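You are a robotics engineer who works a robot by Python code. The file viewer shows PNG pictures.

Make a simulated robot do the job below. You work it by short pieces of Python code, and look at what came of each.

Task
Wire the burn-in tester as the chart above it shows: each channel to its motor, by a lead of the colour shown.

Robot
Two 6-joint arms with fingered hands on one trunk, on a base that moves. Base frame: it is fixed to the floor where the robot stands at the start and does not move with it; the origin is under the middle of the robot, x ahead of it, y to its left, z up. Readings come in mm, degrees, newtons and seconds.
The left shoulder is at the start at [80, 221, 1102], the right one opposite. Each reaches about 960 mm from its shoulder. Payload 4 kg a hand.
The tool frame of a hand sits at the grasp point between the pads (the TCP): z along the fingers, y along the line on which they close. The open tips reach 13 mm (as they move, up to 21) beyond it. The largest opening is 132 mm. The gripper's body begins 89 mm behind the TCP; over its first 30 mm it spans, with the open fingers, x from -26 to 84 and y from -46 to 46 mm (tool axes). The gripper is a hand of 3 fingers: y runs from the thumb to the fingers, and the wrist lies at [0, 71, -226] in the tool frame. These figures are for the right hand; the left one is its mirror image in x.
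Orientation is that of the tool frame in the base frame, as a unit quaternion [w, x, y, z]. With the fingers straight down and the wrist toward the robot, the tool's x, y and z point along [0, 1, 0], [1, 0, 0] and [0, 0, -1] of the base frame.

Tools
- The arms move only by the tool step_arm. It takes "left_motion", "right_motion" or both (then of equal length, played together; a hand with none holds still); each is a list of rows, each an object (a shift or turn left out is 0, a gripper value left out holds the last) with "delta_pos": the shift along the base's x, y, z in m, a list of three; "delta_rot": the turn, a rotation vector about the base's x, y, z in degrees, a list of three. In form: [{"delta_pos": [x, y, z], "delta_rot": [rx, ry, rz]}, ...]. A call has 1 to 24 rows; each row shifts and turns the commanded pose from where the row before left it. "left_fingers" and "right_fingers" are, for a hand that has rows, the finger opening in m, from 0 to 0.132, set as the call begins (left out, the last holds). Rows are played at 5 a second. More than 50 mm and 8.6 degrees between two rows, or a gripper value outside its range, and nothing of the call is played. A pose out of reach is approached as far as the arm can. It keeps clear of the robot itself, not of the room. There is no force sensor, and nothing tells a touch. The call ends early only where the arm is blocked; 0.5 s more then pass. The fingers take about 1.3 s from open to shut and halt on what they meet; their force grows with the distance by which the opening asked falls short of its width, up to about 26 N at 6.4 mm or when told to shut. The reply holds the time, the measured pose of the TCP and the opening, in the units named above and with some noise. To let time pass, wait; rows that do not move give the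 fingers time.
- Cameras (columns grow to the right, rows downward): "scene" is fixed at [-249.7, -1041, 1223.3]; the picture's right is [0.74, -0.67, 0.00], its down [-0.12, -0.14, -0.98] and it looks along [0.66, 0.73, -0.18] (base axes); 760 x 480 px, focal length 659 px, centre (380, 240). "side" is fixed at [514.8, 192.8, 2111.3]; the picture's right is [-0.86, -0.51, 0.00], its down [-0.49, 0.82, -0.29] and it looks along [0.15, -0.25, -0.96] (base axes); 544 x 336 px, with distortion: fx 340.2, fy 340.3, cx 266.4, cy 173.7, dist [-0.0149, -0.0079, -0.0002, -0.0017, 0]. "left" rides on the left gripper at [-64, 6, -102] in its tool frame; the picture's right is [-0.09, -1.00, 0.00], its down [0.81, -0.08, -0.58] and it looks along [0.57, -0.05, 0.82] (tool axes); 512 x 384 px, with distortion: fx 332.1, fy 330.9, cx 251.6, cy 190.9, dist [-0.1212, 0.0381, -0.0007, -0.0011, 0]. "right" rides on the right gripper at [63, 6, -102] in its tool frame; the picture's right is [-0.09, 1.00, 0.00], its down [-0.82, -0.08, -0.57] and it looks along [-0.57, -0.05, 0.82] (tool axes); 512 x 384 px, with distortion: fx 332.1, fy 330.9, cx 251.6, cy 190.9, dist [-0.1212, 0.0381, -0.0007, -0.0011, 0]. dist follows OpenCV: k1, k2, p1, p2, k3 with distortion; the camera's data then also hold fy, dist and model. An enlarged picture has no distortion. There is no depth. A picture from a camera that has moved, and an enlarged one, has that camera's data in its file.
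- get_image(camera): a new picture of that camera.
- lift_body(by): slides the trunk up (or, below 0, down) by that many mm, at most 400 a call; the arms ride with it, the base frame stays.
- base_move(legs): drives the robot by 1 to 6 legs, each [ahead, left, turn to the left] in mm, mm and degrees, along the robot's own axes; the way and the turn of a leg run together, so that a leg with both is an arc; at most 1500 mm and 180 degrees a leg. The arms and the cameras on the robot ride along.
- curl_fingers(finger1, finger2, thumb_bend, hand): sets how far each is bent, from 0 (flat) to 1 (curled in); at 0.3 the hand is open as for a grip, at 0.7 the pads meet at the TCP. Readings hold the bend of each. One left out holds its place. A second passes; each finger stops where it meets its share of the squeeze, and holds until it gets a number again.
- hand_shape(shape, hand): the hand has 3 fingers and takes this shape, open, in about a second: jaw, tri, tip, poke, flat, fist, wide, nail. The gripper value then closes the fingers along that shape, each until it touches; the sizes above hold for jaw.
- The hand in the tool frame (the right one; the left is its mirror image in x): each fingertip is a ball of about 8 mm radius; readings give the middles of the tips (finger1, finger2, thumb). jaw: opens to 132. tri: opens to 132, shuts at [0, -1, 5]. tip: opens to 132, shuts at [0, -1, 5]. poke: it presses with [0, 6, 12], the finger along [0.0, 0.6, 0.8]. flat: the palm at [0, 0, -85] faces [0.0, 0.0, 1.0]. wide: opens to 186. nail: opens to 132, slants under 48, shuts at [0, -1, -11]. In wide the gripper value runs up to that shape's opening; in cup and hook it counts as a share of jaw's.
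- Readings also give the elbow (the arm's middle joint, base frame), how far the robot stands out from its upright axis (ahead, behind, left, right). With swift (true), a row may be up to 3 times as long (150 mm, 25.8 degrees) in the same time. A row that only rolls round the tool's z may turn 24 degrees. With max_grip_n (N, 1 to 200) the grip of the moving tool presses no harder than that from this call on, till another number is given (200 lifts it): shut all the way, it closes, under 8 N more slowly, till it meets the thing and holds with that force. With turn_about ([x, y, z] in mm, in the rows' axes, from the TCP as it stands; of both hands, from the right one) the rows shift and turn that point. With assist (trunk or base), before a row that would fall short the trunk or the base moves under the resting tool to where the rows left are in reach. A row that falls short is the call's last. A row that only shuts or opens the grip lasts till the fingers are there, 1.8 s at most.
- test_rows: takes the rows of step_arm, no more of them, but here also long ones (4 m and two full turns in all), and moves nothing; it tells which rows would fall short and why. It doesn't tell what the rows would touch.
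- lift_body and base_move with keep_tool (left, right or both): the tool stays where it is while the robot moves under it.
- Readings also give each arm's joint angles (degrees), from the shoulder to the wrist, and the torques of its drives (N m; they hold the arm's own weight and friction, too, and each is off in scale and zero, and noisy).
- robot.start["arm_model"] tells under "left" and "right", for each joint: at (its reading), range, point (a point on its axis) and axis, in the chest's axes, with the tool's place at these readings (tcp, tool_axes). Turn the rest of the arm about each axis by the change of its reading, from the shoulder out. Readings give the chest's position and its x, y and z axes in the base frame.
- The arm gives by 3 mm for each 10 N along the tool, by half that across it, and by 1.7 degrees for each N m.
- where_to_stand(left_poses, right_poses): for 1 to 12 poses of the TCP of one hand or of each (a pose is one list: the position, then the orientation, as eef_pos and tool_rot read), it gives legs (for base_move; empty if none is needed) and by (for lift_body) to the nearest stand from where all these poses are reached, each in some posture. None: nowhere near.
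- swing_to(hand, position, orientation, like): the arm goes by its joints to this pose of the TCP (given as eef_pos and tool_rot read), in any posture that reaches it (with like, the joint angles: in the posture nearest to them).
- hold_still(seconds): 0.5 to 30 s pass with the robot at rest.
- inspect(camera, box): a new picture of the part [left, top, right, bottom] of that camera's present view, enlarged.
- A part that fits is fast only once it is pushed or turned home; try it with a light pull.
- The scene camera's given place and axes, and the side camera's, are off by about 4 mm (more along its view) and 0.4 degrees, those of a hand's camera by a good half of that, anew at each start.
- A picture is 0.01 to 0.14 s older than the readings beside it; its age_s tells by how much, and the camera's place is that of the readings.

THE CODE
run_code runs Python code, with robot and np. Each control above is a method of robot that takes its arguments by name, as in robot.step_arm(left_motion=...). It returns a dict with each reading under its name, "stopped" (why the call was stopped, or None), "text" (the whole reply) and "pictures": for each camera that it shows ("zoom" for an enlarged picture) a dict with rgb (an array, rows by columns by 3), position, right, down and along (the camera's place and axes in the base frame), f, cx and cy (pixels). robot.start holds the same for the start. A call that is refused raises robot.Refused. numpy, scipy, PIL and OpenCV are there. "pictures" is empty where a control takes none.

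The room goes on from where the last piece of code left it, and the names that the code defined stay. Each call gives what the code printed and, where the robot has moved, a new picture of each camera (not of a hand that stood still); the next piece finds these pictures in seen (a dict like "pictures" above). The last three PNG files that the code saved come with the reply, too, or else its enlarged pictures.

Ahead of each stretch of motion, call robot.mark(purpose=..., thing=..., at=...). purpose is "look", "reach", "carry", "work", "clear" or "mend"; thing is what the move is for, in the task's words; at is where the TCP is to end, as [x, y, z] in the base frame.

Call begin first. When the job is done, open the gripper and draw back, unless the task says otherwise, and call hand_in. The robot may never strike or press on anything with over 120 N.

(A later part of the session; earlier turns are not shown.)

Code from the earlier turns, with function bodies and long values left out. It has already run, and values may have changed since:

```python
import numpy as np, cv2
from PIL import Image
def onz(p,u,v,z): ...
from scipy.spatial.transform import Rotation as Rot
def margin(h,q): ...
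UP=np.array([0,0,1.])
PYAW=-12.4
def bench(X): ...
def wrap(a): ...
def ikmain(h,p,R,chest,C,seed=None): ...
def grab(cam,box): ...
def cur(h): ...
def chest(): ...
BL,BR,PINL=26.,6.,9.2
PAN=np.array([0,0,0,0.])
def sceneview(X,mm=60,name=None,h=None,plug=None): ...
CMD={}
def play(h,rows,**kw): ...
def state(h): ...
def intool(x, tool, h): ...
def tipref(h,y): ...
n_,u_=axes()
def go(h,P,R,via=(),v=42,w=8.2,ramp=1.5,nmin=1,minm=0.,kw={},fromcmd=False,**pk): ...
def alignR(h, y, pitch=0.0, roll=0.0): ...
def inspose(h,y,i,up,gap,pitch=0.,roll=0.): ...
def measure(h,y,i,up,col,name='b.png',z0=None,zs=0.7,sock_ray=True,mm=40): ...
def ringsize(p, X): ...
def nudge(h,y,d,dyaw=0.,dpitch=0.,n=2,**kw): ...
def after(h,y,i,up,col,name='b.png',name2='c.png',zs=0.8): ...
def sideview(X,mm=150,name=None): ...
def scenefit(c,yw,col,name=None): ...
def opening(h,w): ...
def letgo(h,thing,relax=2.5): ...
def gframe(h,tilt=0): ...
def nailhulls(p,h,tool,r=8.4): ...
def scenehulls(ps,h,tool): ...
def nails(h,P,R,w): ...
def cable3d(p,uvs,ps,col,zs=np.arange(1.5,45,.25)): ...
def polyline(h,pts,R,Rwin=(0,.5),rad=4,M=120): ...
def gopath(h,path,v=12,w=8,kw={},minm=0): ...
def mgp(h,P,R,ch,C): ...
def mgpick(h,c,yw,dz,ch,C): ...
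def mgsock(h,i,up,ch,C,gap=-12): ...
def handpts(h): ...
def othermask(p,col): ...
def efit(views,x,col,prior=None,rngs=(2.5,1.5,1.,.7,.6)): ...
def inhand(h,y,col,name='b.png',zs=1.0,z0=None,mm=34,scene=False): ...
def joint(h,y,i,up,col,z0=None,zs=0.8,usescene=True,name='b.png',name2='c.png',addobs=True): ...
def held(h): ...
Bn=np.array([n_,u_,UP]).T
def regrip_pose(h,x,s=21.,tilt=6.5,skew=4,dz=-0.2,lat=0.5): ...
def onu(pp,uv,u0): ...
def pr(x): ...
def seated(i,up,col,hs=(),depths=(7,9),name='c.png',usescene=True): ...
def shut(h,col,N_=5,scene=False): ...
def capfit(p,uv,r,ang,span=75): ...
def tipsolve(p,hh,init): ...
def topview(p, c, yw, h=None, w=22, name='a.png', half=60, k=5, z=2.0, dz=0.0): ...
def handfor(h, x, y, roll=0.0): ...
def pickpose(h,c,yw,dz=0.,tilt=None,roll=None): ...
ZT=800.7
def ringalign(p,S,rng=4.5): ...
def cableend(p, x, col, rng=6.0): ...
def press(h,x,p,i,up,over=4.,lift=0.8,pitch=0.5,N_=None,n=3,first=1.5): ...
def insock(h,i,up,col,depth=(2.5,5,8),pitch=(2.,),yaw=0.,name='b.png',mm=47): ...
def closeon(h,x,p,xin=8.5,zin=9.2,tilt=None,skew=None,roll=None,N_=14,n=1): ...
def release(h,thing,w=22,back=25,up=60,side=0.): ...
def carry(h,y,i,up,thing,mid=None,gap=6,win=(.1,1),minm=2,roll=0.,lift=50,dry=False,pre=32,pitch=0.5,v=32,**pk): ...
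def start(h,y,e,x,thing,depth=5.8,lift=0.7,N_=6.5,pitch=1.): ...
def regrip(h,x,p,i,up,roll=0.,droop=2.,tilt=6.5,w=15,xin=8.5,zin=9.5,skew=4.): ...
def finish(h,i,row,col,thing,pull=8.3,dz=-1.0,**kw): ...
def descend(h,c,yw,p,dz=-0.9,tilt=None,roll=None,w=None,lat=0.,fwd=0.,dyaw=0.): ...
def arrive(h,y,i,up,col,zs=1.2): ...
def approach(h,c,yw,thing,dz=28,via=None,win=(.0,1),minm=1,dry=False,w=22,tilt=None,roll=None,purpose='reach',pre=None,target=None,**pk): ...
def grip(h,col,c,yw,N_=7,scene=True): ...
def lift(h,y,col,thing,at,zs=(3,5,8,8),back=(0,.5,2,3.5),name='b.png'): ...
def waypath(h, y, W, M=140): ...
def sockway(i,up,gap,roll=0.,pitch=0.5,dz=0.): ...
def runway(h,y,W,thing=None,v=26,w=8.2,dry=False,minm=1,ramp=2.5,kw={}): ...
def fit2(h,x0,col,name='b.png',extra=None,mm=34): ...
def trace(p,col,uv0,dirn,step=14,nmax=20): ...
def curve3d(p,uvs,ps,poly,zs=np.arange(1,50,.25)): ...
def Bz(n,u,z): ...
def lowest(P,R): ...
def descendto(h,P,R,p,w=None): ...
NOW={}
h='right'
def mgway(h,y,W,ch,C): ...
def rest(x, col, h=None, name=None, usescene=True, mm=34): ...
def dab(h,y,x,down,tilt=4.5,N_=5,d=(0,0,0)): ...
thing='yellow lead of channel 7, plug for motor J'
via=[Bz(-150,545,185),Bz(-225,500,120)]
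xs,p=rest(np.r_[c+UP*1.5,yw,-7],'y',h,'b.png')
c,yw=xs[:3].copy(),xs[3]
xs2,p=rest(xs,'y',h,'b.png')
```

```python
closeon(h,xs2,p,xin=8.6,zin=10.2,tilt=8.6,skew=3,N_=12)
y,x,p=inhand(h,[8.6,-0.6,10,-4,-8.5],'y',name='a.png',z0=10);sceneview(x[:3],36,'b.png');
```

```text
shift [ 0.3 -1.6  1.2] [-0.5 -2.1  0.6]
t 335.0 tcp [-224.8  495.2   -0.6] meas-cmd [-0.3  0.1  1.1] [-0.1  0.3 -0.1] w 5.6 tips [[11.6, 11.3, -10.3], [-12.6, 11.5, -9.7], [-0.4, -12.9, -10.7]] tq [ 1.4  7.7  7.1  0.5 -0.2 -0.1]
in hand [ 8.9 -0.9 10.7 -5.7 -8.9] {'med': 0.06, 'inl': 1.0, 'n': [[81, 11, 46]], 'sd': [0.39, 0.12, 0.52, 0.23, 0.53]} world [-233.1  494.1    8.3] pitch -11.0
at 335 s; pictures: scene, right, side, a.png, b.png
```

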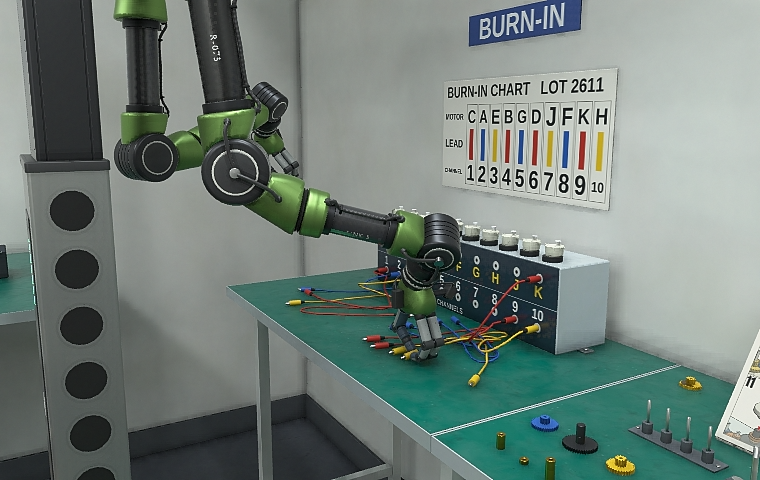

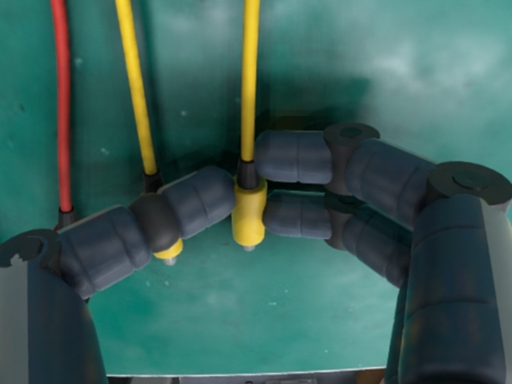

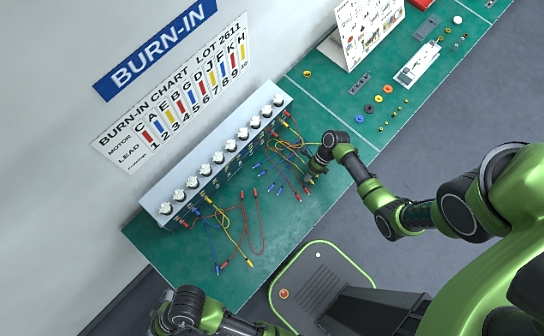

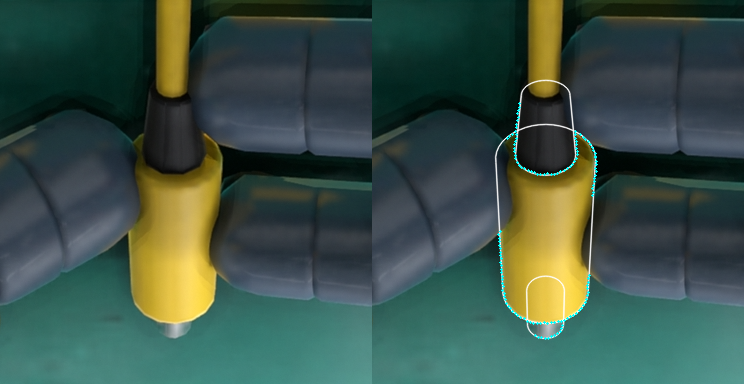

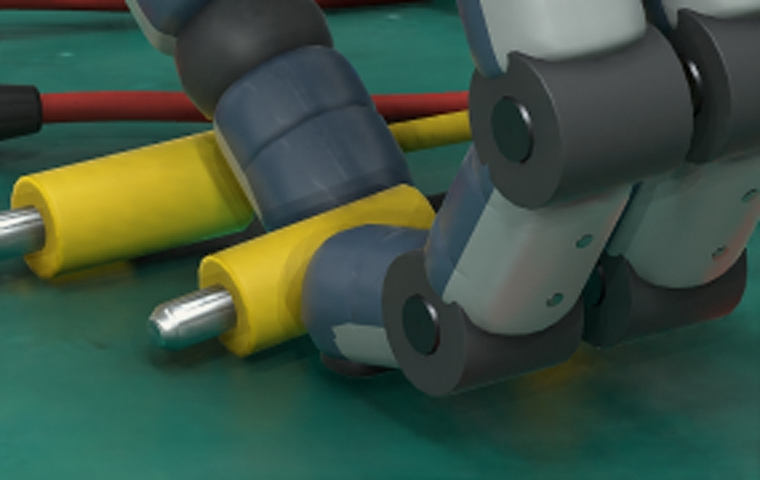

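```python
W=[[-238,494,22,-180,-10,0],[-278,488,50,-172,-10,10],[-270,488,95,-130,-8,30],[-195,495,130,-70,0,26],[-112,500,138,-18,1,6],sockway(9,1,28,dz=2),sockway(9,1,6)]
W[-1][1]+=1.0;W[-2][1]+=1.0
runway(h,y,W,dry=True)
runway(h,y,W,thing=thing,v=32,ramp=2.5)
y,e,p,x=arrive(h,y,9,1,'y');sceneview(Bz(-130,490,55),190,'c.png');
```

```text
margins [ 87.2  48.1  37.1 123.4   9.7  81.9] |J6|min 81.0 elbow z 1147.0 hand low 36 panel 17 q end [ -0.5  15.6  75.9 -40.6 -80.6 -89. ]
29 rows; J6 [-92.0, -99.0, -99.0, -100.0, -103.0, -105.0, -105.0, -101.0, -92.0, -84.0, -81.0] J4 [76.0, 87.0, 98.0, 107.0, 110.0, 108.0, 103.0, 97.0, 91.0, 85.0, 76.0] J7 [61.0, 62.0, 60.0, 39.0, 11.0, -16.0, -42.0, -65.0, -80.0, -89.0, -89.0]
margins [ 87.2  48.1  37.1 123.4   9.7  81.9] |J6|min 81.0 elbow z 1147.0 hand low 36 panel 17 q end [ -0.5  15.6  75.9 -40.6 -80.6 -89. ]
t 342.0 tcp [-33.7 503.9 122.2] meas-cmd [0.1 2.2 0.3] [ 0.1 -0.  -0.3] w 5.6 tips [[12.3, 10.0, -10.8], [-12.0, 11.5, -10.3], [-0.3, -11.5, -13.3]] tq [ 1.3 14.   8.4 -0.5  0.1  0. ]
held True
hole r 3.17 40 pose off [0.3 1.8 0.4] ring [9.24, 0.17, 0.05] 102 depth by ring -0.5
hand  in hand [ 9.8 -0.8  9.9 -5.  -9.6] tip-socket [-5.9  1.2 -0.7] yaw 0.6 pitch -0.2 0.05 0.94 [[71, 7, 38]]
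joint in hand [10.1 -0.8  9.4 -5.1 -9.1] tip-socket [-5.5  1.2 -0.9] yaw 0.5 pitch 0.3 0.08 0.91 [[72, 7, 36], [10, 0, 1]]
bias [-0.9  0.6 -0. ]
at 342 s; pictures: scene, right, side, b.png, c.png
```

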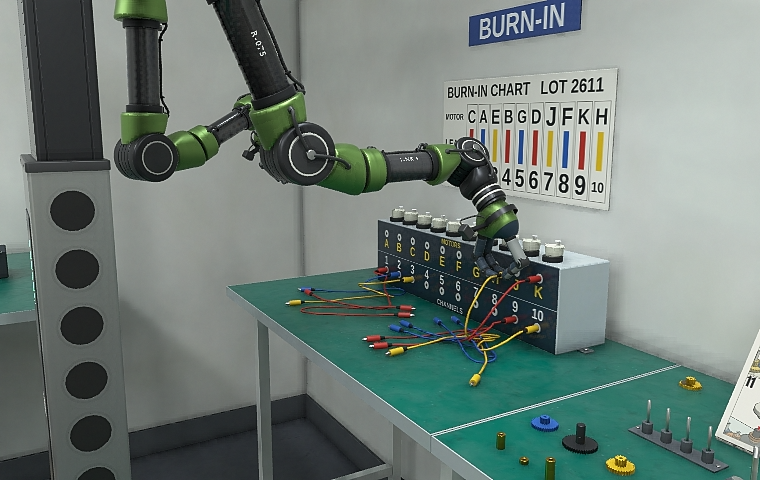

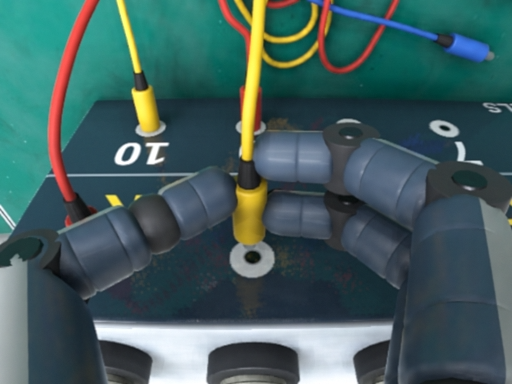

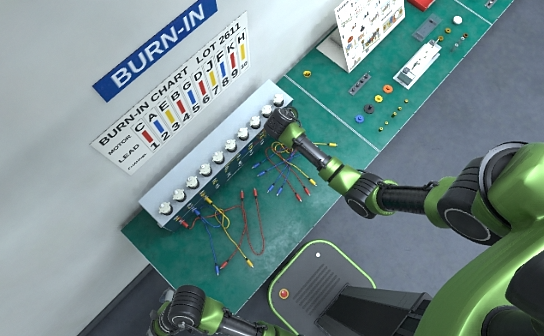

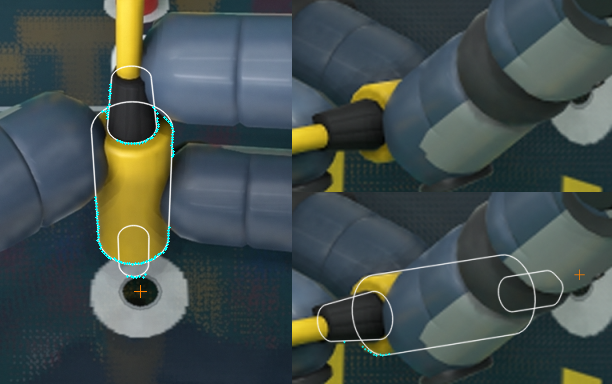

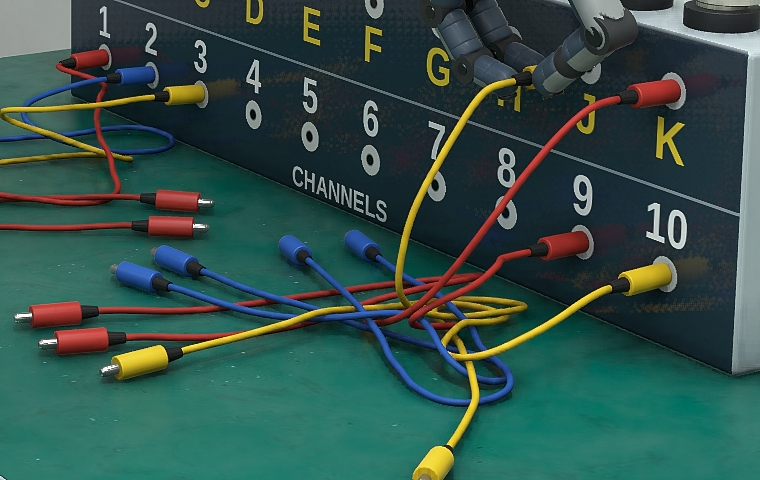

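```python
def home(h,y,e,x,thing,over=5.,lift=0.8,N_=14,pitch=0.,lagk=0.5):
    P,R=CMD[h];t=R@tipref(h,y);lag=(cur(h)[0]-P)@Bn;robot.mark(purpose='work',thing=thing,at=(P+(PINL-e[0])*n_).round().tolist())
    dy=-wrap(x[3]-PYAW-PAN[3]);dp=pitch-x[4];dy=dy if abs(dy)>1 else 0;dp=dp if abs(dp)>1.2 else 0
    Q=Rot.from_rotvec(UP*dy+u_*dp,degrees=True);a=max(0.,-e[0]-3.)
    d0=a*n_+(-e[1]+lagk*lag[1])*u_+(0.1-e[2]+lagk*lag[2])*UP+t-Q.apply(t);rest=(-e[0]-a+PINL+over+lag[0]*.5)*n_+lift*UP
    rows=[{'delta_pos':list(d0/1000),'delta_rot':list(Q.as_rotvec(degrees=True))}]+[{'delta_pos':list(rest*f/1000)} for f in (.15,.2,.22,.23,.2)]
    play(h,rows,max_grip_n=N_);state(h)
home(h,y,e,x,'yellow plug into motor socket J',over=5.5)
x,e,p=insock(h,9,1,'y',depth=(7,9),pitch=(0,))
```

```text
t 343.5 tcp [-19.  503.  124.5] meas-cmd [-5.5  1.5  0.6] [ 0.1  0.1 -0.3] w 5.6 tips [[12.3, 10.0, -10.8], [-12.0, 11.3, -10.3], [-0.3, -11.5, -13.3]] tq [ 1.  20.6 11.1 -0.5  2.2  0.9]
boot end [-35.6   0.5   0.9] [0.5, 0.5] -> gap 0.3 yaw 0.9 pitch -1.4
face-socket [-0.1 -0.2  0. ] yaw 0.7 pitch -1.2 in hand [  7.3  -0.2  11.3  -4.8 -10.7] axis over tips [ 4.2  0.1 -0.7] 0.1 0.8 [[47, 0, 33]] ring 13 off [0.4 0.4 0.6]
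at 344 s; pictures: scene, right, side, b.png
```

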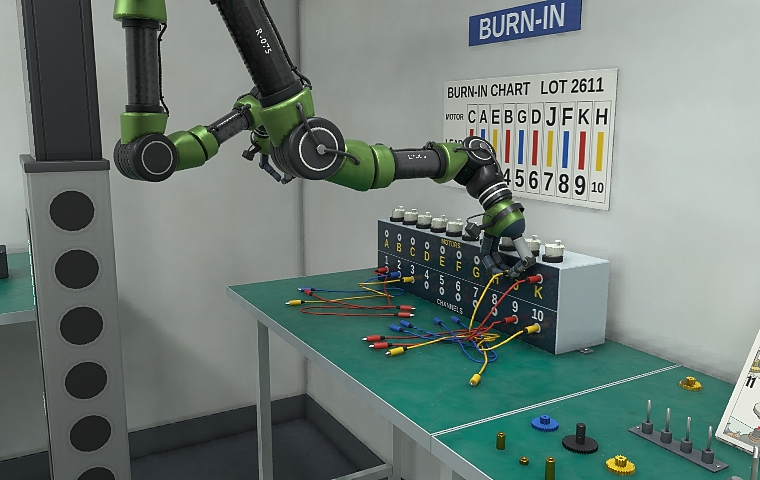

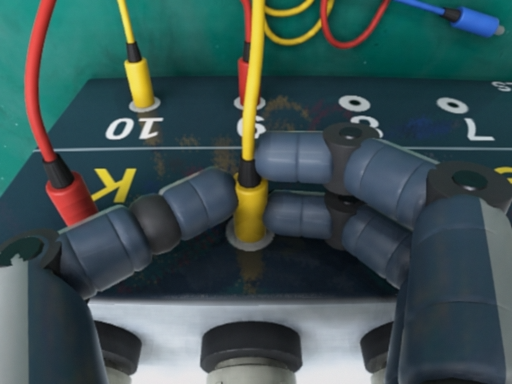

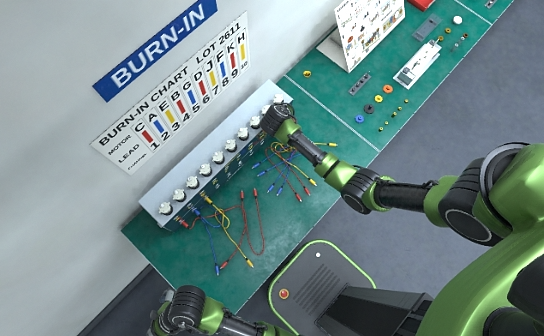

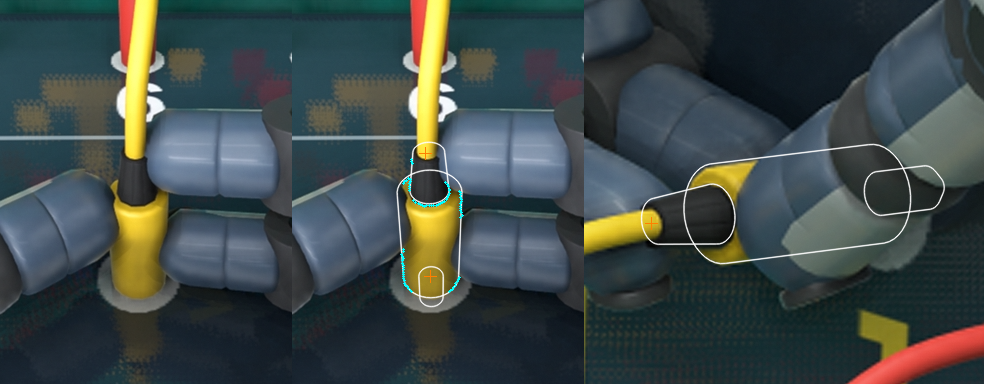

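```python
x,e,p=finish(h,9,1,'y','yellow plug in motor socket J',pull=7.3,dz=-0.4,back=35,up=42,side=-10)
seated(9,1,'y',[h],name=None);ps=sceneview(Bz(-140,440,15),130,'a.png')
for k in ('b4','b3','b5','b6'):
    print(k);NOW[k+'x'],_=rest(np.r_[NOW[k][0],NOW[k][1],0],'b',None,None)
pd=sideview(Bz(-140,440,5),170,'b.png')
```

```text
t 344.3 tcp [-18.5 502.1 124.8] meas-cmd [2.3 0.5 1.3] [ 0.1 -0.4 -0.3] w 5.6 tips [[12.3, 10.0, -10.8], [-12.0, 11.3, -10.3], [-0.3, -11.5, -13.3]] tq [ 1.5 12.7  8.3 -0.3 -0.5 -0.3]
boot end [-35.9   0.5   1. ] [0.3, 0.3] -> gap 0.6 yaw 0.8 pitch -1.6
face-socket [-0.2 -0.1 -0. ] yaw 0.1 pitch -1.4 in hand [  9.8  -0.7   9.3  -5.5 -11. ] axis over tips [ 2.8 -1.4 -2.2] 0.09 0.93 [[51, 0, 32]] ring 13 off [0.4 1.9 0.5]
t 345.9 tcp [-55.1 494.  166.6] meas-cmd [-0.3  2.4  1.1] [ 0.  -0.2 -0.3] w 23.3 tips [[11.8, 18.5, -11.1], [-12.7, 19.0, -11.1], [-0.2, -19.8, -12.0]] tq [ 1.5 13.1  8.  -0.3 -0.1 -0.1]
9 1 y face-socket [ 0.5 -0.1  0.1] yaw 0.4 pitch -1.1 0.06 1.0 [[107, 0, 49], [120, 0, 42]]
b4
[-179.2  350.2    6.2] yaw 103.3 pitch -1.0 0.09 1.0 [[134, 18, 43]] [0.29, 0.3, 0.13, 0.37, 0.23]
b3
[-146.3  335.8    6. ] yaw 95.6 pitch -0.3 0.06 1.0 [[129, 13, 42]] [0.3, 0.3, 0.13, 0.35, 0.24]
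b5
[-79.  354.1   6.8] yaw 72.5 pitch -3.9 0.06 0.98 [[100, 0, 37]] [0.33, 0.31, 0.13, 0.27, 0.26]
b6
[-39.5 364.6   6.2] yaw 76.8 pitch -0.7 0.07 0.96 [[112, 7, 40]] [0.35, 0.31, 0.14, 0.3, 0.28]
at 346 s; pictures: scene, right, side, a.png, b.png
```

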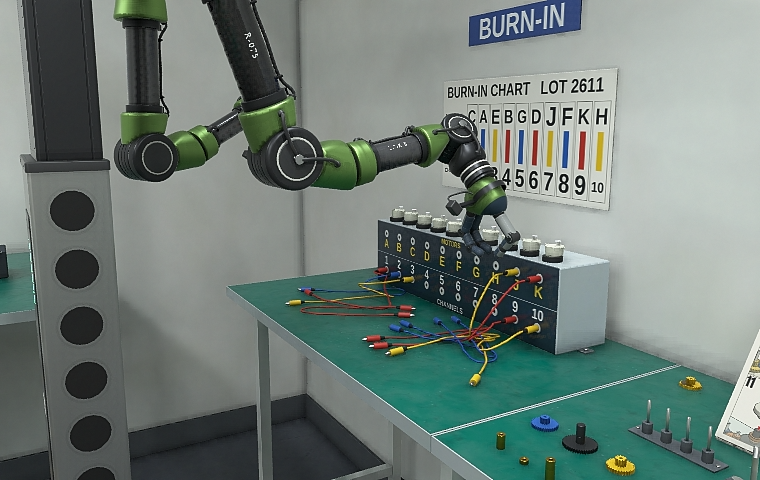

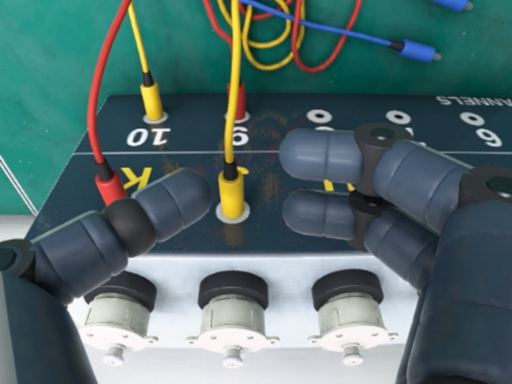

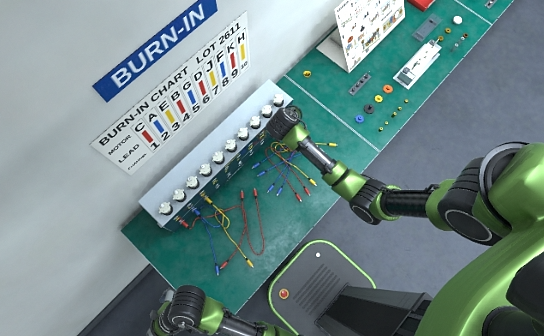

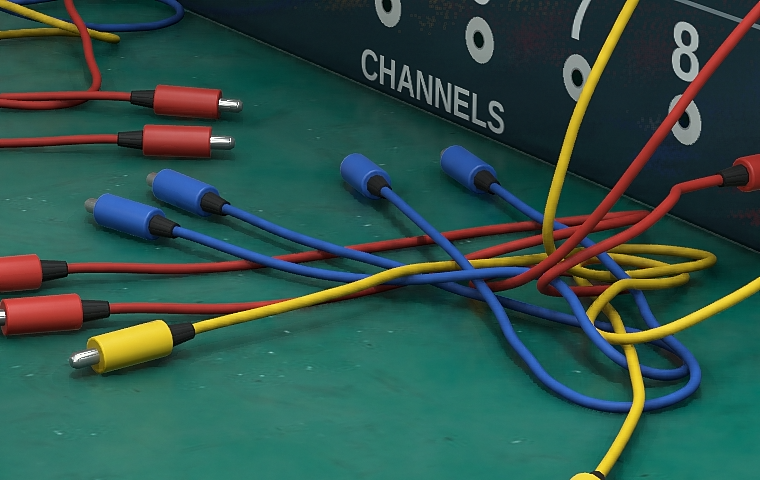

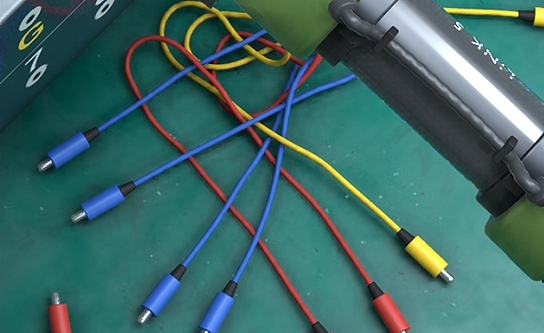

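```python
c,yw=NOW['b5x'][:3]+np.array([1.5,-1.5,0])@Bn.T,NOW['b5x'][3];thing='blue lead of channel 8, plug for motor F'
via=[Bz(-80,430,170),Bz(-84,365,110)]
approach(h,c,yw,thing,via=via,dry=True,win=(0.05,.9))
ch,C=chest()
print(mgway(h,np.array([8,-.6,9,-4,-5.]),[[-79,354,7,68,-4,0],[-90,370,45,72,-4,0],[-200,410,65,80,-5,0],[-300,450,40,85,-12,0],[-315,455,12,85,-22,0],[-315,455,6,90,0,0],[-315,455,6,100,0,0]],ch,C))
for nm,uv in [('y5xb5',(640,405)),('b5 a',(560,385)),('b5 b',(505,330)),('b5 c',(470,268)),('b5 boot',(385,190)),('U',(697,370)),('y5 a',(635,360)),('y5 b',(600,470))]: print(nm,bench(onz(ps,*uv,ZT+3)))
```

```text
margins [ 94.5  68.6  54.4 124.3  28.7  35.3] |J6|min 45.0 elbow z 1151.0 hand low 64 panel 15 q end [ -12.5    8.4   69.8  -25.6  -44.7 -136.7]
[[-55.0, 494.0, 169.0], [-63.0, 470.0, 165.0], [-69.0, 446.0, 157.0], [-74.0, 424.0, 144.0], [-78.0, 404.0, 127.0], [-80.0, 387.0, 106.0], [-81.0, 373.0, 83.0], [-81.0, 364.0, 57.0], [-80.0, 359.0, 29.0]] 11
[(39, -40, -132), (26, -44, -145), (6, -45, -165), (-2, -37, -174), (18, -39, -153), (29, -37, 142), (41, -44, 127)]
y5xb5 [-132.7  581.3    5.7]
b5 a [-143.6  554.9    5.7]
b5 b [-128.   505.2    5.7]
b5 c [-100.6  448.6    5.7]
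b5 boot [-75.2 361.3   5.7]
U [-97.1 565.9   5.7]
y5 a [-108.6  548.8    5.7]
y5 b [-177.1  617.5    5.7]
at 346 s; pictures: none, as the robot has not moved
```

```python
def j7(h,b,yws,dz=0,dch=0):
    ch,C=chest();out=[]
    for a in yws:
        q=ikmain(h,*pickpose(h,Bz(*b,6),PYAW+a,dz),ch+UP*dch,C);out.append((a,None if q is None else (int(q[5]),int(q[4]),int(margin(h,q)))))
    return out
for b in [(-292,545),(-280,580),(-70,360),(-179,350),(-146,336)]: print(b,j7(h,b,(40,60,75,90,100,110,120,135)))
```

```text
(-292, 545) [(40, (-129, -41, 42)), (60, (-169, -33, 2)), (75, (156, -35, 15)), (90, (130, -43, 41)), (100, (117, -50, 48)), (110, (107, -57, 50)), (120, (98, -64, 50)), (135, (87, -74, 40))]
(-280, 580) [(40, (-139, -39, 32)), (60, (179, -34, -7)), (75, (148, -38, 23)), (90, (125, -46, 46)), (100, (114, -53, 52)), (110, (104, -60, 54)), (120, (96, -67, 47)), (135, (84, -77, 37))]
(-70, 360) [(40, (-94, -58, 52)), (60, (-116, -45, 55)), (75, (-138, -37, 33)), (90, (-166, -32, 5)), (100, (173, -32, -1)), (110, (153, -34, 18)), (120, (136, -38, 35)), (135, (116, -46, 52))]
(-179, 350) [(40, (-93, -65, 49)), (60, (-113, -52, 58)), (75, (-133, -42, 38)), (90, (-159, -36, 12)), (100, (-179, -35, -7)), (110, (160, -37, 11)), (120, (143, -40, 28)), (135, (122, -49, 49))]
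(-146, 336) [(40, (-92, -65, 49)), (60, (-112, -51, 59)), (75, (-132, -42, 39)), (90, (-157, -36, 14)), (100, (-177, -35, -5)), (110, (162, -36, 9)), (120, (145, -39, 26)), (135, (123, -47, 48))]
at 346 s; pictures: none, as the robot has not moved
```

```python
approach(h,c,yw,thing,via=via,win=(0.05,.9),w=20)
xs,p=rest(np.r_[c,yw,-4],'b',h,'b.png');topview(p['full'],xs[:3],xs[3],h,20,'a.png',k=4,z=5,half=75)
x6,_=rest(NOW['b6x'],'b',h,'c.png');x3,_=rest(NOW['b3x'],'b',h,None)
```

```text
margins [ 94.5  68.6  54.4 124.3  28.7  35.3] |J6|min 45.0 elbow z 1151.0 hand low 64 panel 15 q end [ -12.5    8.4   69.8  -25.6  -44.7 -136.7]
t 348.7 tcp [-80.  357.9  25.5] meas-cmd [ 0.1 -1.5 -0.4] [0.1 0.2 0. ] w 20.6 tips [[12.2, 17.5, -11.4], [-12.3, 18.0, -11.5], [0.0, -19.4, -12.2]] tq [ 2.  11.7  8.  -0.1  0.4 -0.1]
[-76.2 353.5   7. ] yaw 73.2 pitch -4.9 0.04 1.0 [[140, 19, 57]] [0.07, 0.1, 0.17, 0.17, 0.51]
[-79.2 354.4   6.9] yaw 72.4 pitch -4.2 0.07 0.99 [[98, 0, 37]] [0.34, 0.32, 0.13, 0.29, 0.27]
[-36.9 363.4   6.4] yaw 77.4 pitch -1.7 0.06 1.0 [[91, 0, 60]] [0.21, 0.18, 0.26, 0.6, 1.17]
[-39.6 364.7   6.2] yaw 76.8 pitch -0.8 0.07 0.97 [[108, 7, 40]] [0.34, 0.3, 0.13, 0.3, 0.27]
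[-144.1  334.6    9.9] yaw 95.4 pitch 20.6 0.08 0.81 [[4, 3, 25]] [0.19, 0.17, 0.33, 0.74, 1.89]
[-146.3  335.7    6. ] yaw 95.7 pitch -0.2 0.04 1.0 [[129, 14, 41]] [0.3, 0.31, 0.13, 0.34, 0.24]
at 349 s; pictures: scene, right, side, b.png, a.png, c.png
```

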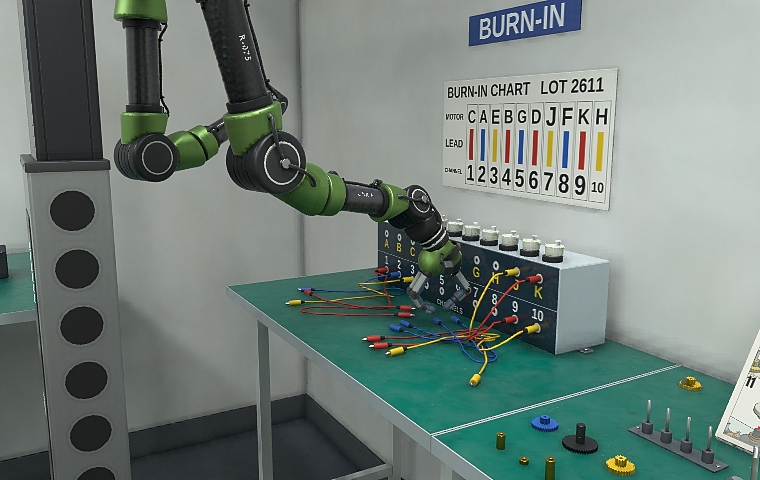

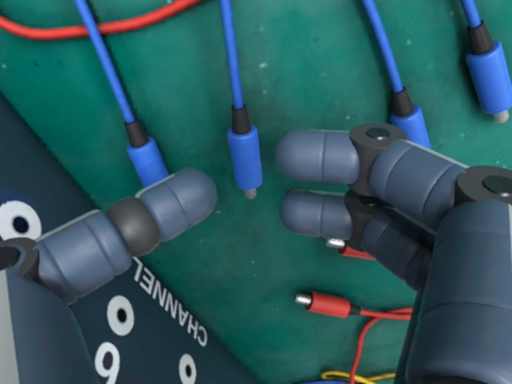

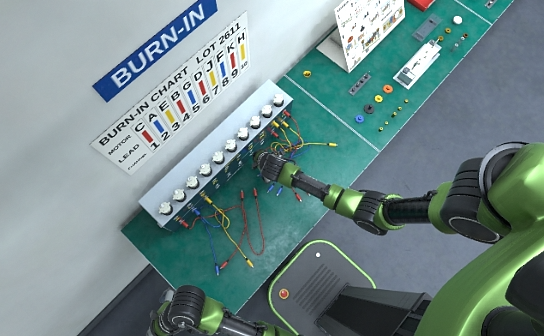

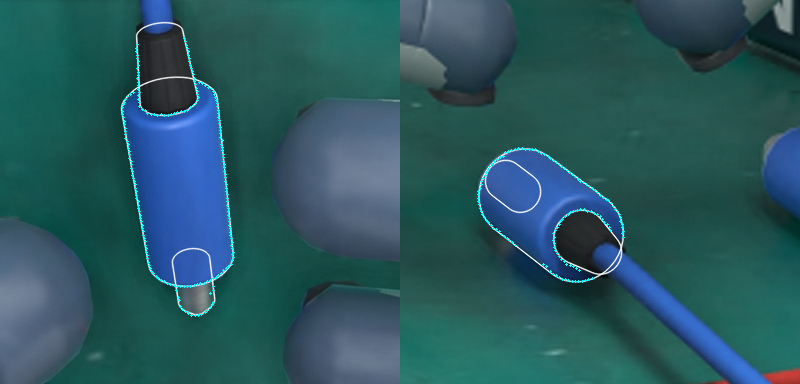

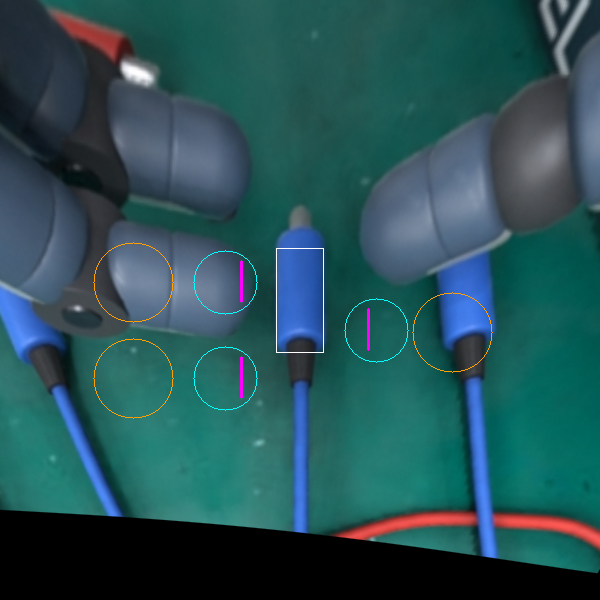

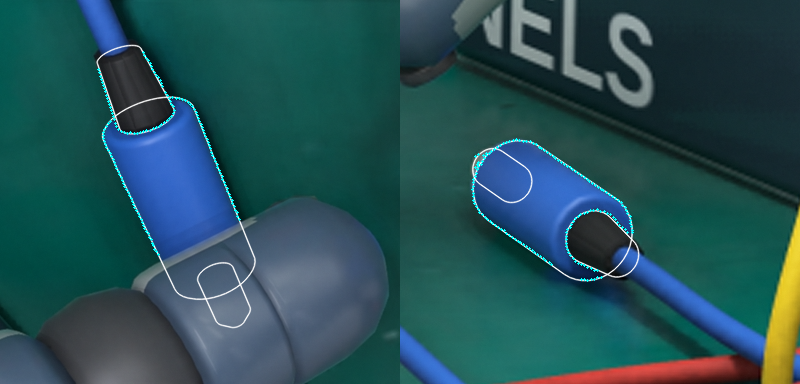

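```python
def take(h,xs,p,col,w=None,tilt=1.,roll=0.,lat=0.,fwd=-1.2,dz=-0.9,dyaw=None,N_=9,close=True):
    m=1 if h=='left' else -1
    descend(h,xs[:3],xs[3],p,dz=dz,tilt=tilt,roll=roll,w=w,lat=lat,fwd=fwd,dyaw=-2*m if dyaw is None else dyaw)
    x2,p=rest(xs,col,h,None,usescene=False);y0=intool(x2,p['tool'],h);print('before',y0)
    if not close: return y0,x2,p
    assert abs(y0[1])<3.5 and 5.5<y0[0]<11 and 6.3<y0[2]<11.3,'check the hand'
    play(h,[{'delta_pos':[0,0,0]}],max_grip_n=N_,**opening(h,0));state(h)
    sceneview(x2[:3],30,'c.png')
    return inhand(h,[y0[0],0.8*m,max(7.8,y0[2]),4*m,y0[4]],col,name='a.png')
y,x,p=take(h,xs,p,'b',w=19)
```

```text
margins [ 94.4  74.8  60.  137.5  70.9  33. ] |J6|min 38.0 elbow z 1159.0 hand low 35 panel 13 q end [ -12.    10.4   62.   -26.5  -38.4 -137.1]
t 350.2 tcp [-78.9 359.7  -1.7] meas-cmd [-0.1 -1.9  1.4] [ 0.   0.1 -0.2] w 20.6 tips [[12.2, 17.5, -11.4], [-12.3, 18.0, -11.5], [0.0, -19.4, -12.2]] tq [ 1.4 11.7  7.6 -0.2  0.4 -0. ]
[-75.9 354.7   7. ] yaw 73.3 pitch -5.3 0.07 0.97 [[133, 16, 56]] [0.09, 0.14, 0.16, 0.18, 0.47]
before [ 7.4  0.2 10.1 -1.9 -6.4]
t 351.4 tcp [-78.9 359.7  -2.2] meas-cmd [-0.1 -1.9  0.9] [ 0.   0.1 -0.2] w 7.2 tips [[12.0, 11.2, -11.1], [-11.5, 11.6, -11.2], [-0.2, -13.2, -12.3]] tq [ 1.2 11.8  8.1 -0.   0.2 -0.1]
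in hand [ 7.7 -1.1  9.6 -5.5 -5.3] {'med': 0.05, 'inl': 0.94, 'n': [[71, 17, 42]], 'sd': [0.27, 0.39, 0.55, 0.22, 0.6]} world [-74.5 354.8   6. ] pitch -4.1
at 351 s; pictures: scene, right, side, c.png, a.png
```

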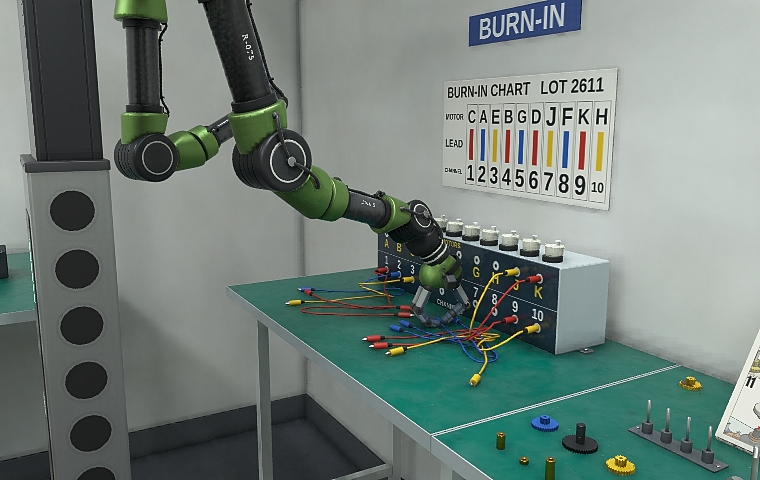

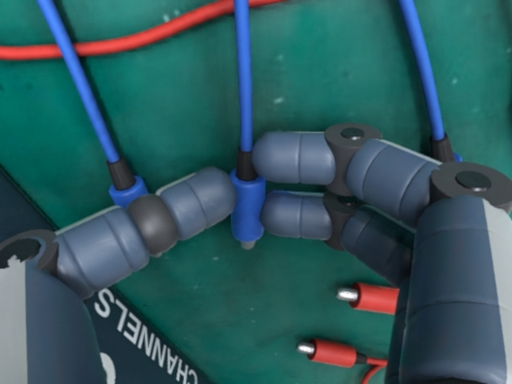

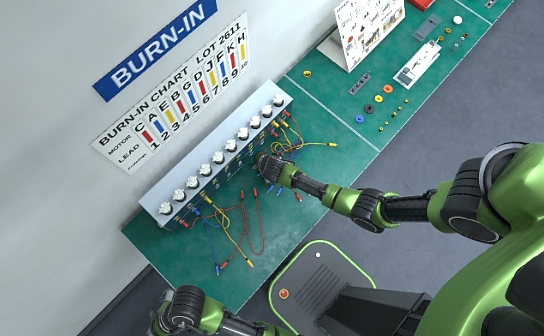

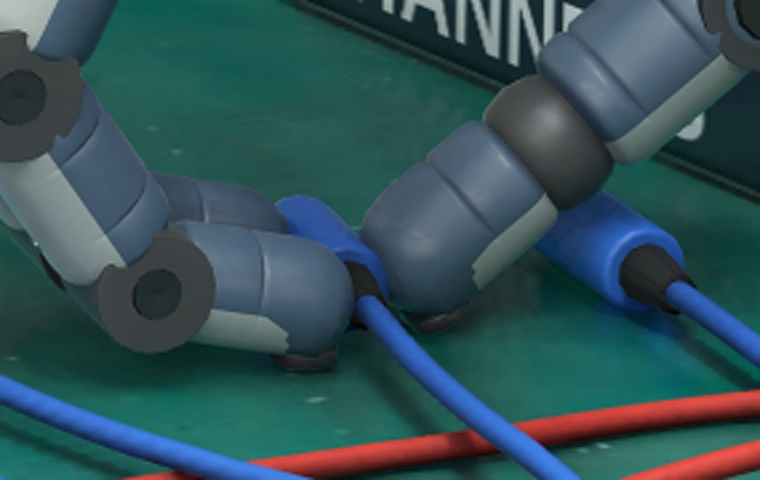

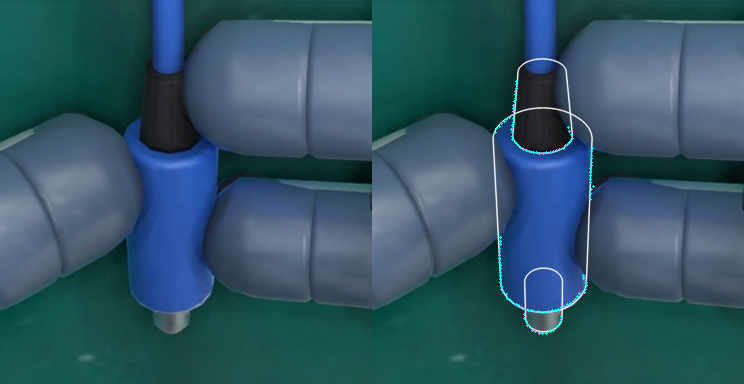

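```python
W=[[-78,356,22,70,-4,0],[-140,380,55,72,-3,0],[-235,435,62,66,-4,0],[-292,505,50,48,-8,0],[-292,548,28,35,-14,0]]
runway(h,y,W,dry=True)
runway(h,y,W,thing=thing,v=30,ramp=2.5,kw={'max_grip_n':11})
y1,x,p=inhand(h,y,'b',name='a.png',z0=9.5);sceneview(Bz(-190,520,15),170,'b.png');
```

```text
margins [ 95.7  41.7  42.2 127.4  60.1  19.8] |J6|min 38.0 elbow z 1147.0 hand low 35 panel 13 q end [  10.6  -18.    95.5  -36.6  -54.9 -128.9]
16 rows; J6 [-38.0, -43.0, -45.0, -46.0, -46.0, -46.0, -46.0, -46.0, -47.0, -50.0, -55.0] J4 [62.0, 72.0, 82.0, 90.0, 95.0, 99.0, 102.0, 104.0, 105.0, 102.0, 95.0] J7 [-137.0, -143.0, -148.0, -151.0, -152.0, -152.0, -151.0, -147.0, -142.0, -136.0, -129.0]
margins [ 95.7  41.7  42.2 127.4  60.1  19.8] |J6|min 38.0 elbow z 1147.0 hand low 35 panel 13 q end [  10.6  -18.    95.5  -36.6  -54.9 -128.9]
t 355.0 tcp [-298.3  552.9   20.4] meas-cmd [ 1.4 -0.   0.7] [-0.1 -0.2 -0.3] w 6.6 tips [[12.2, 10.2, -11.0], [-11.5, 11.6, -11.2], [-0.2, -13.2, -12.3]] tq [ 0.9  2.7  7.4 -0.4 -0.1 -0.1]
held True
in hand [ 8.8 -1.2  7.9 -4.5 -4.6] {'med': 0.05, 'inl': 0.89, 'n': [[72, 18, 40]], 'sd': [0.36, 0.14, 0.64, 0.23, 0.6]} world [-290.6  548.1   26.7] pitch -13.2
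at 355 s; pictures: scene, right, side, a.png, b.png
```

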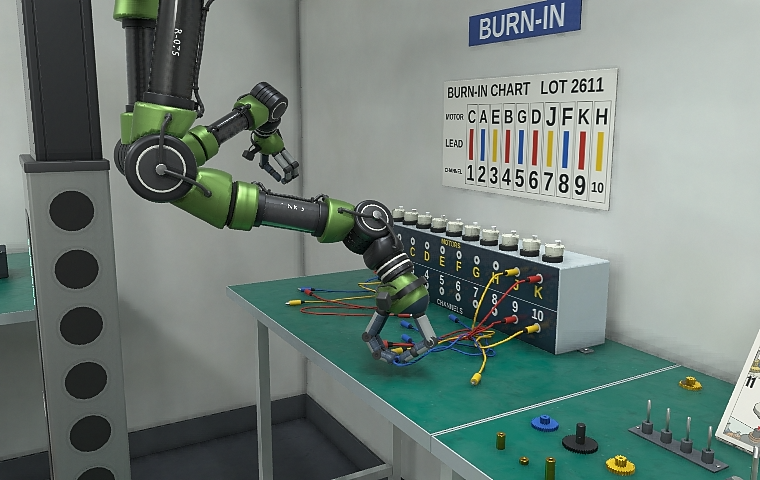

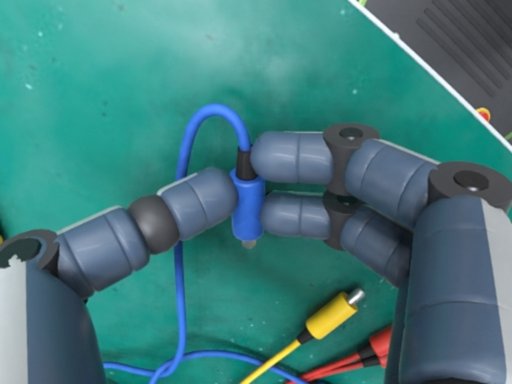

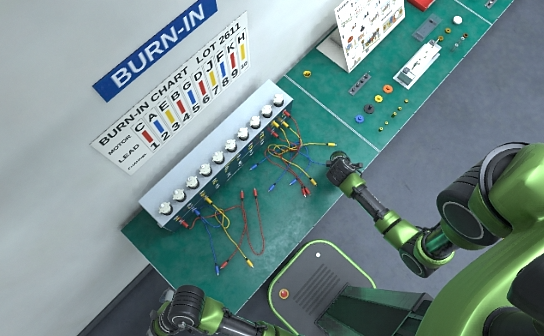

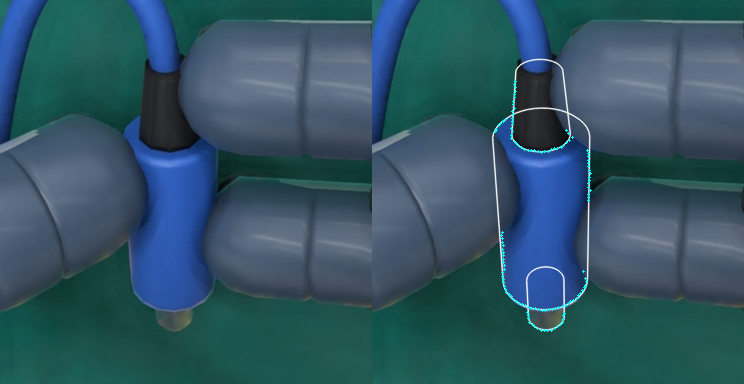

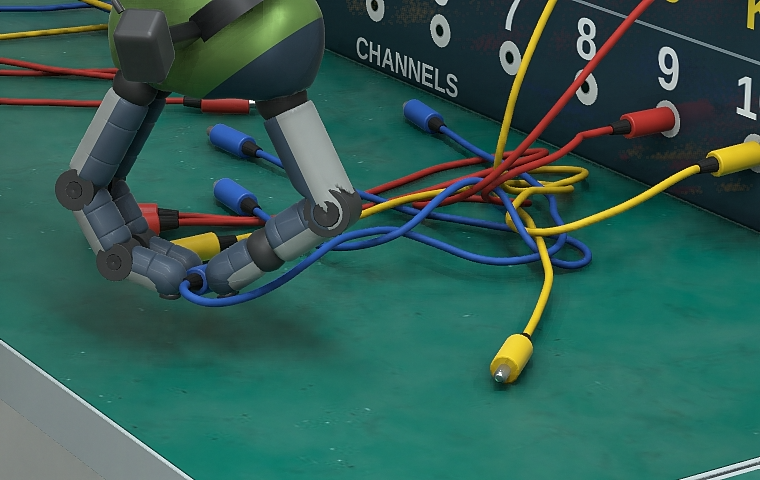

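```python
pd=sideview(Bz(-170,480,5),150,'a.png');ps=sceneview(Bz(-160,510,10),85,'b.png')
p=grab('right',[90,240,400,384]);Image.fromarray(p['rgb']).save('c.png')
```

```text
at 355 s; pictures: a.png, b.png, c.png
```

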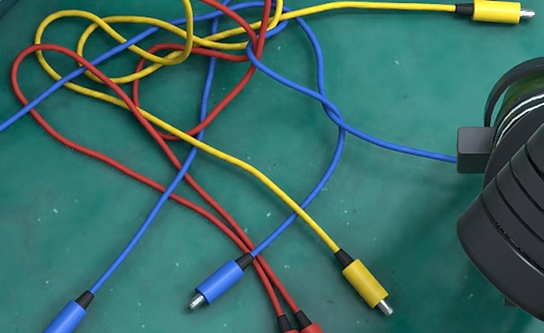

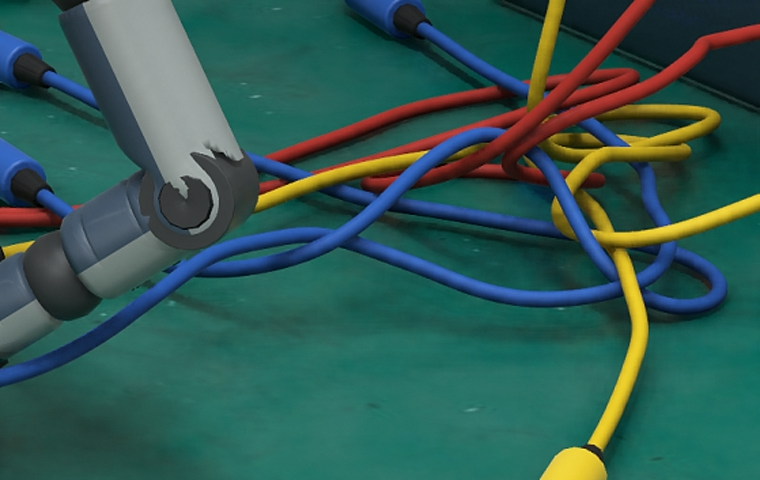

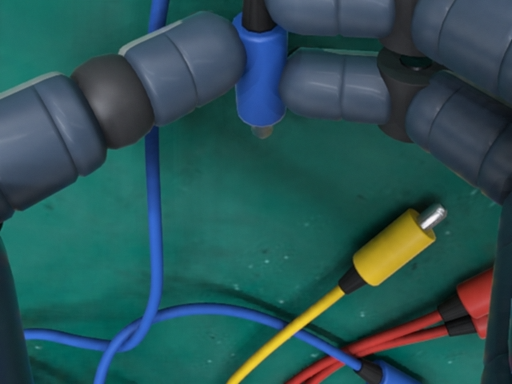

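```python
y=np.array([8.4,-1.1,8.6,-4.8,-4.8])
runway(h,y,[[-290,546,16,38,-17,0],[-289,545,9.3,39,-18,0]],v=9,ramp=1)
robot.mark(purpose='clear',thing=thing,at=(cur(h)[0]+UP*35).round().tolist())
play(h,[{'delta_pos':[0,0,0]}]+[{'delta_pos':[0,0,z/1000]} for z in (6,13,16)],**opening(h,19));state(h)
xs,p=rest(np.r_[Bz(-290,545,8),PYAW+45,-8],'b',h,'a.png');sceneview(Bz(-190,480,10),150,'b.png');
```

```text
margins [ 96.8  48.2  52.1 123.9  59.3  43. ] |J6|min 55.0 elbow z 1152.0 hand low 38 panel 236 q end [   7.6  -15.6   90.1  -40.1  -55.3 -128.4]
t 356.1 tcp [-296.8  552.4    3. ] meas-cmd [0.4 1.3 0.1] [ 0.1 -0.1 -0.2] w 6.6 tips [[12.2, 10.2, -11.0], [-11.5, 11.6, -11.2], [0.0, -10.8, -13.0]] tq [ 1.8  3.4  7.5 -0.4  0.  -0.1]
held True
t 358.2 tcp [-296.5  551.4   37.5] meas-cmd [ 0.7  0.3 -0.4] [ 0.1 -0.2 -0.2] w 18.6 tips [[11.4, 18.1, -11.2], [-11.2, 17.2, -10.7], [0.0, -19.7, -11.9]] tq [ 1.4  2.6  8.3 -0.2 -0.1 -0.1]
[-296.8  545.     9.9] yaw 14.7 pitch 20.5 0.05 0.94 [[37, 12, 0]] [0.14, 0.15, 0.29, 1.05, 1.64]
[-295.3  554.7   10.5] yaw 48.9 pitch -24.3 0.11 0.92 [[56, 0, 10]] [0.26, 0.3, 0.13, 0.12, 0.33]
at 358 s; pictures: scene, right, side, a.png, b.png
```

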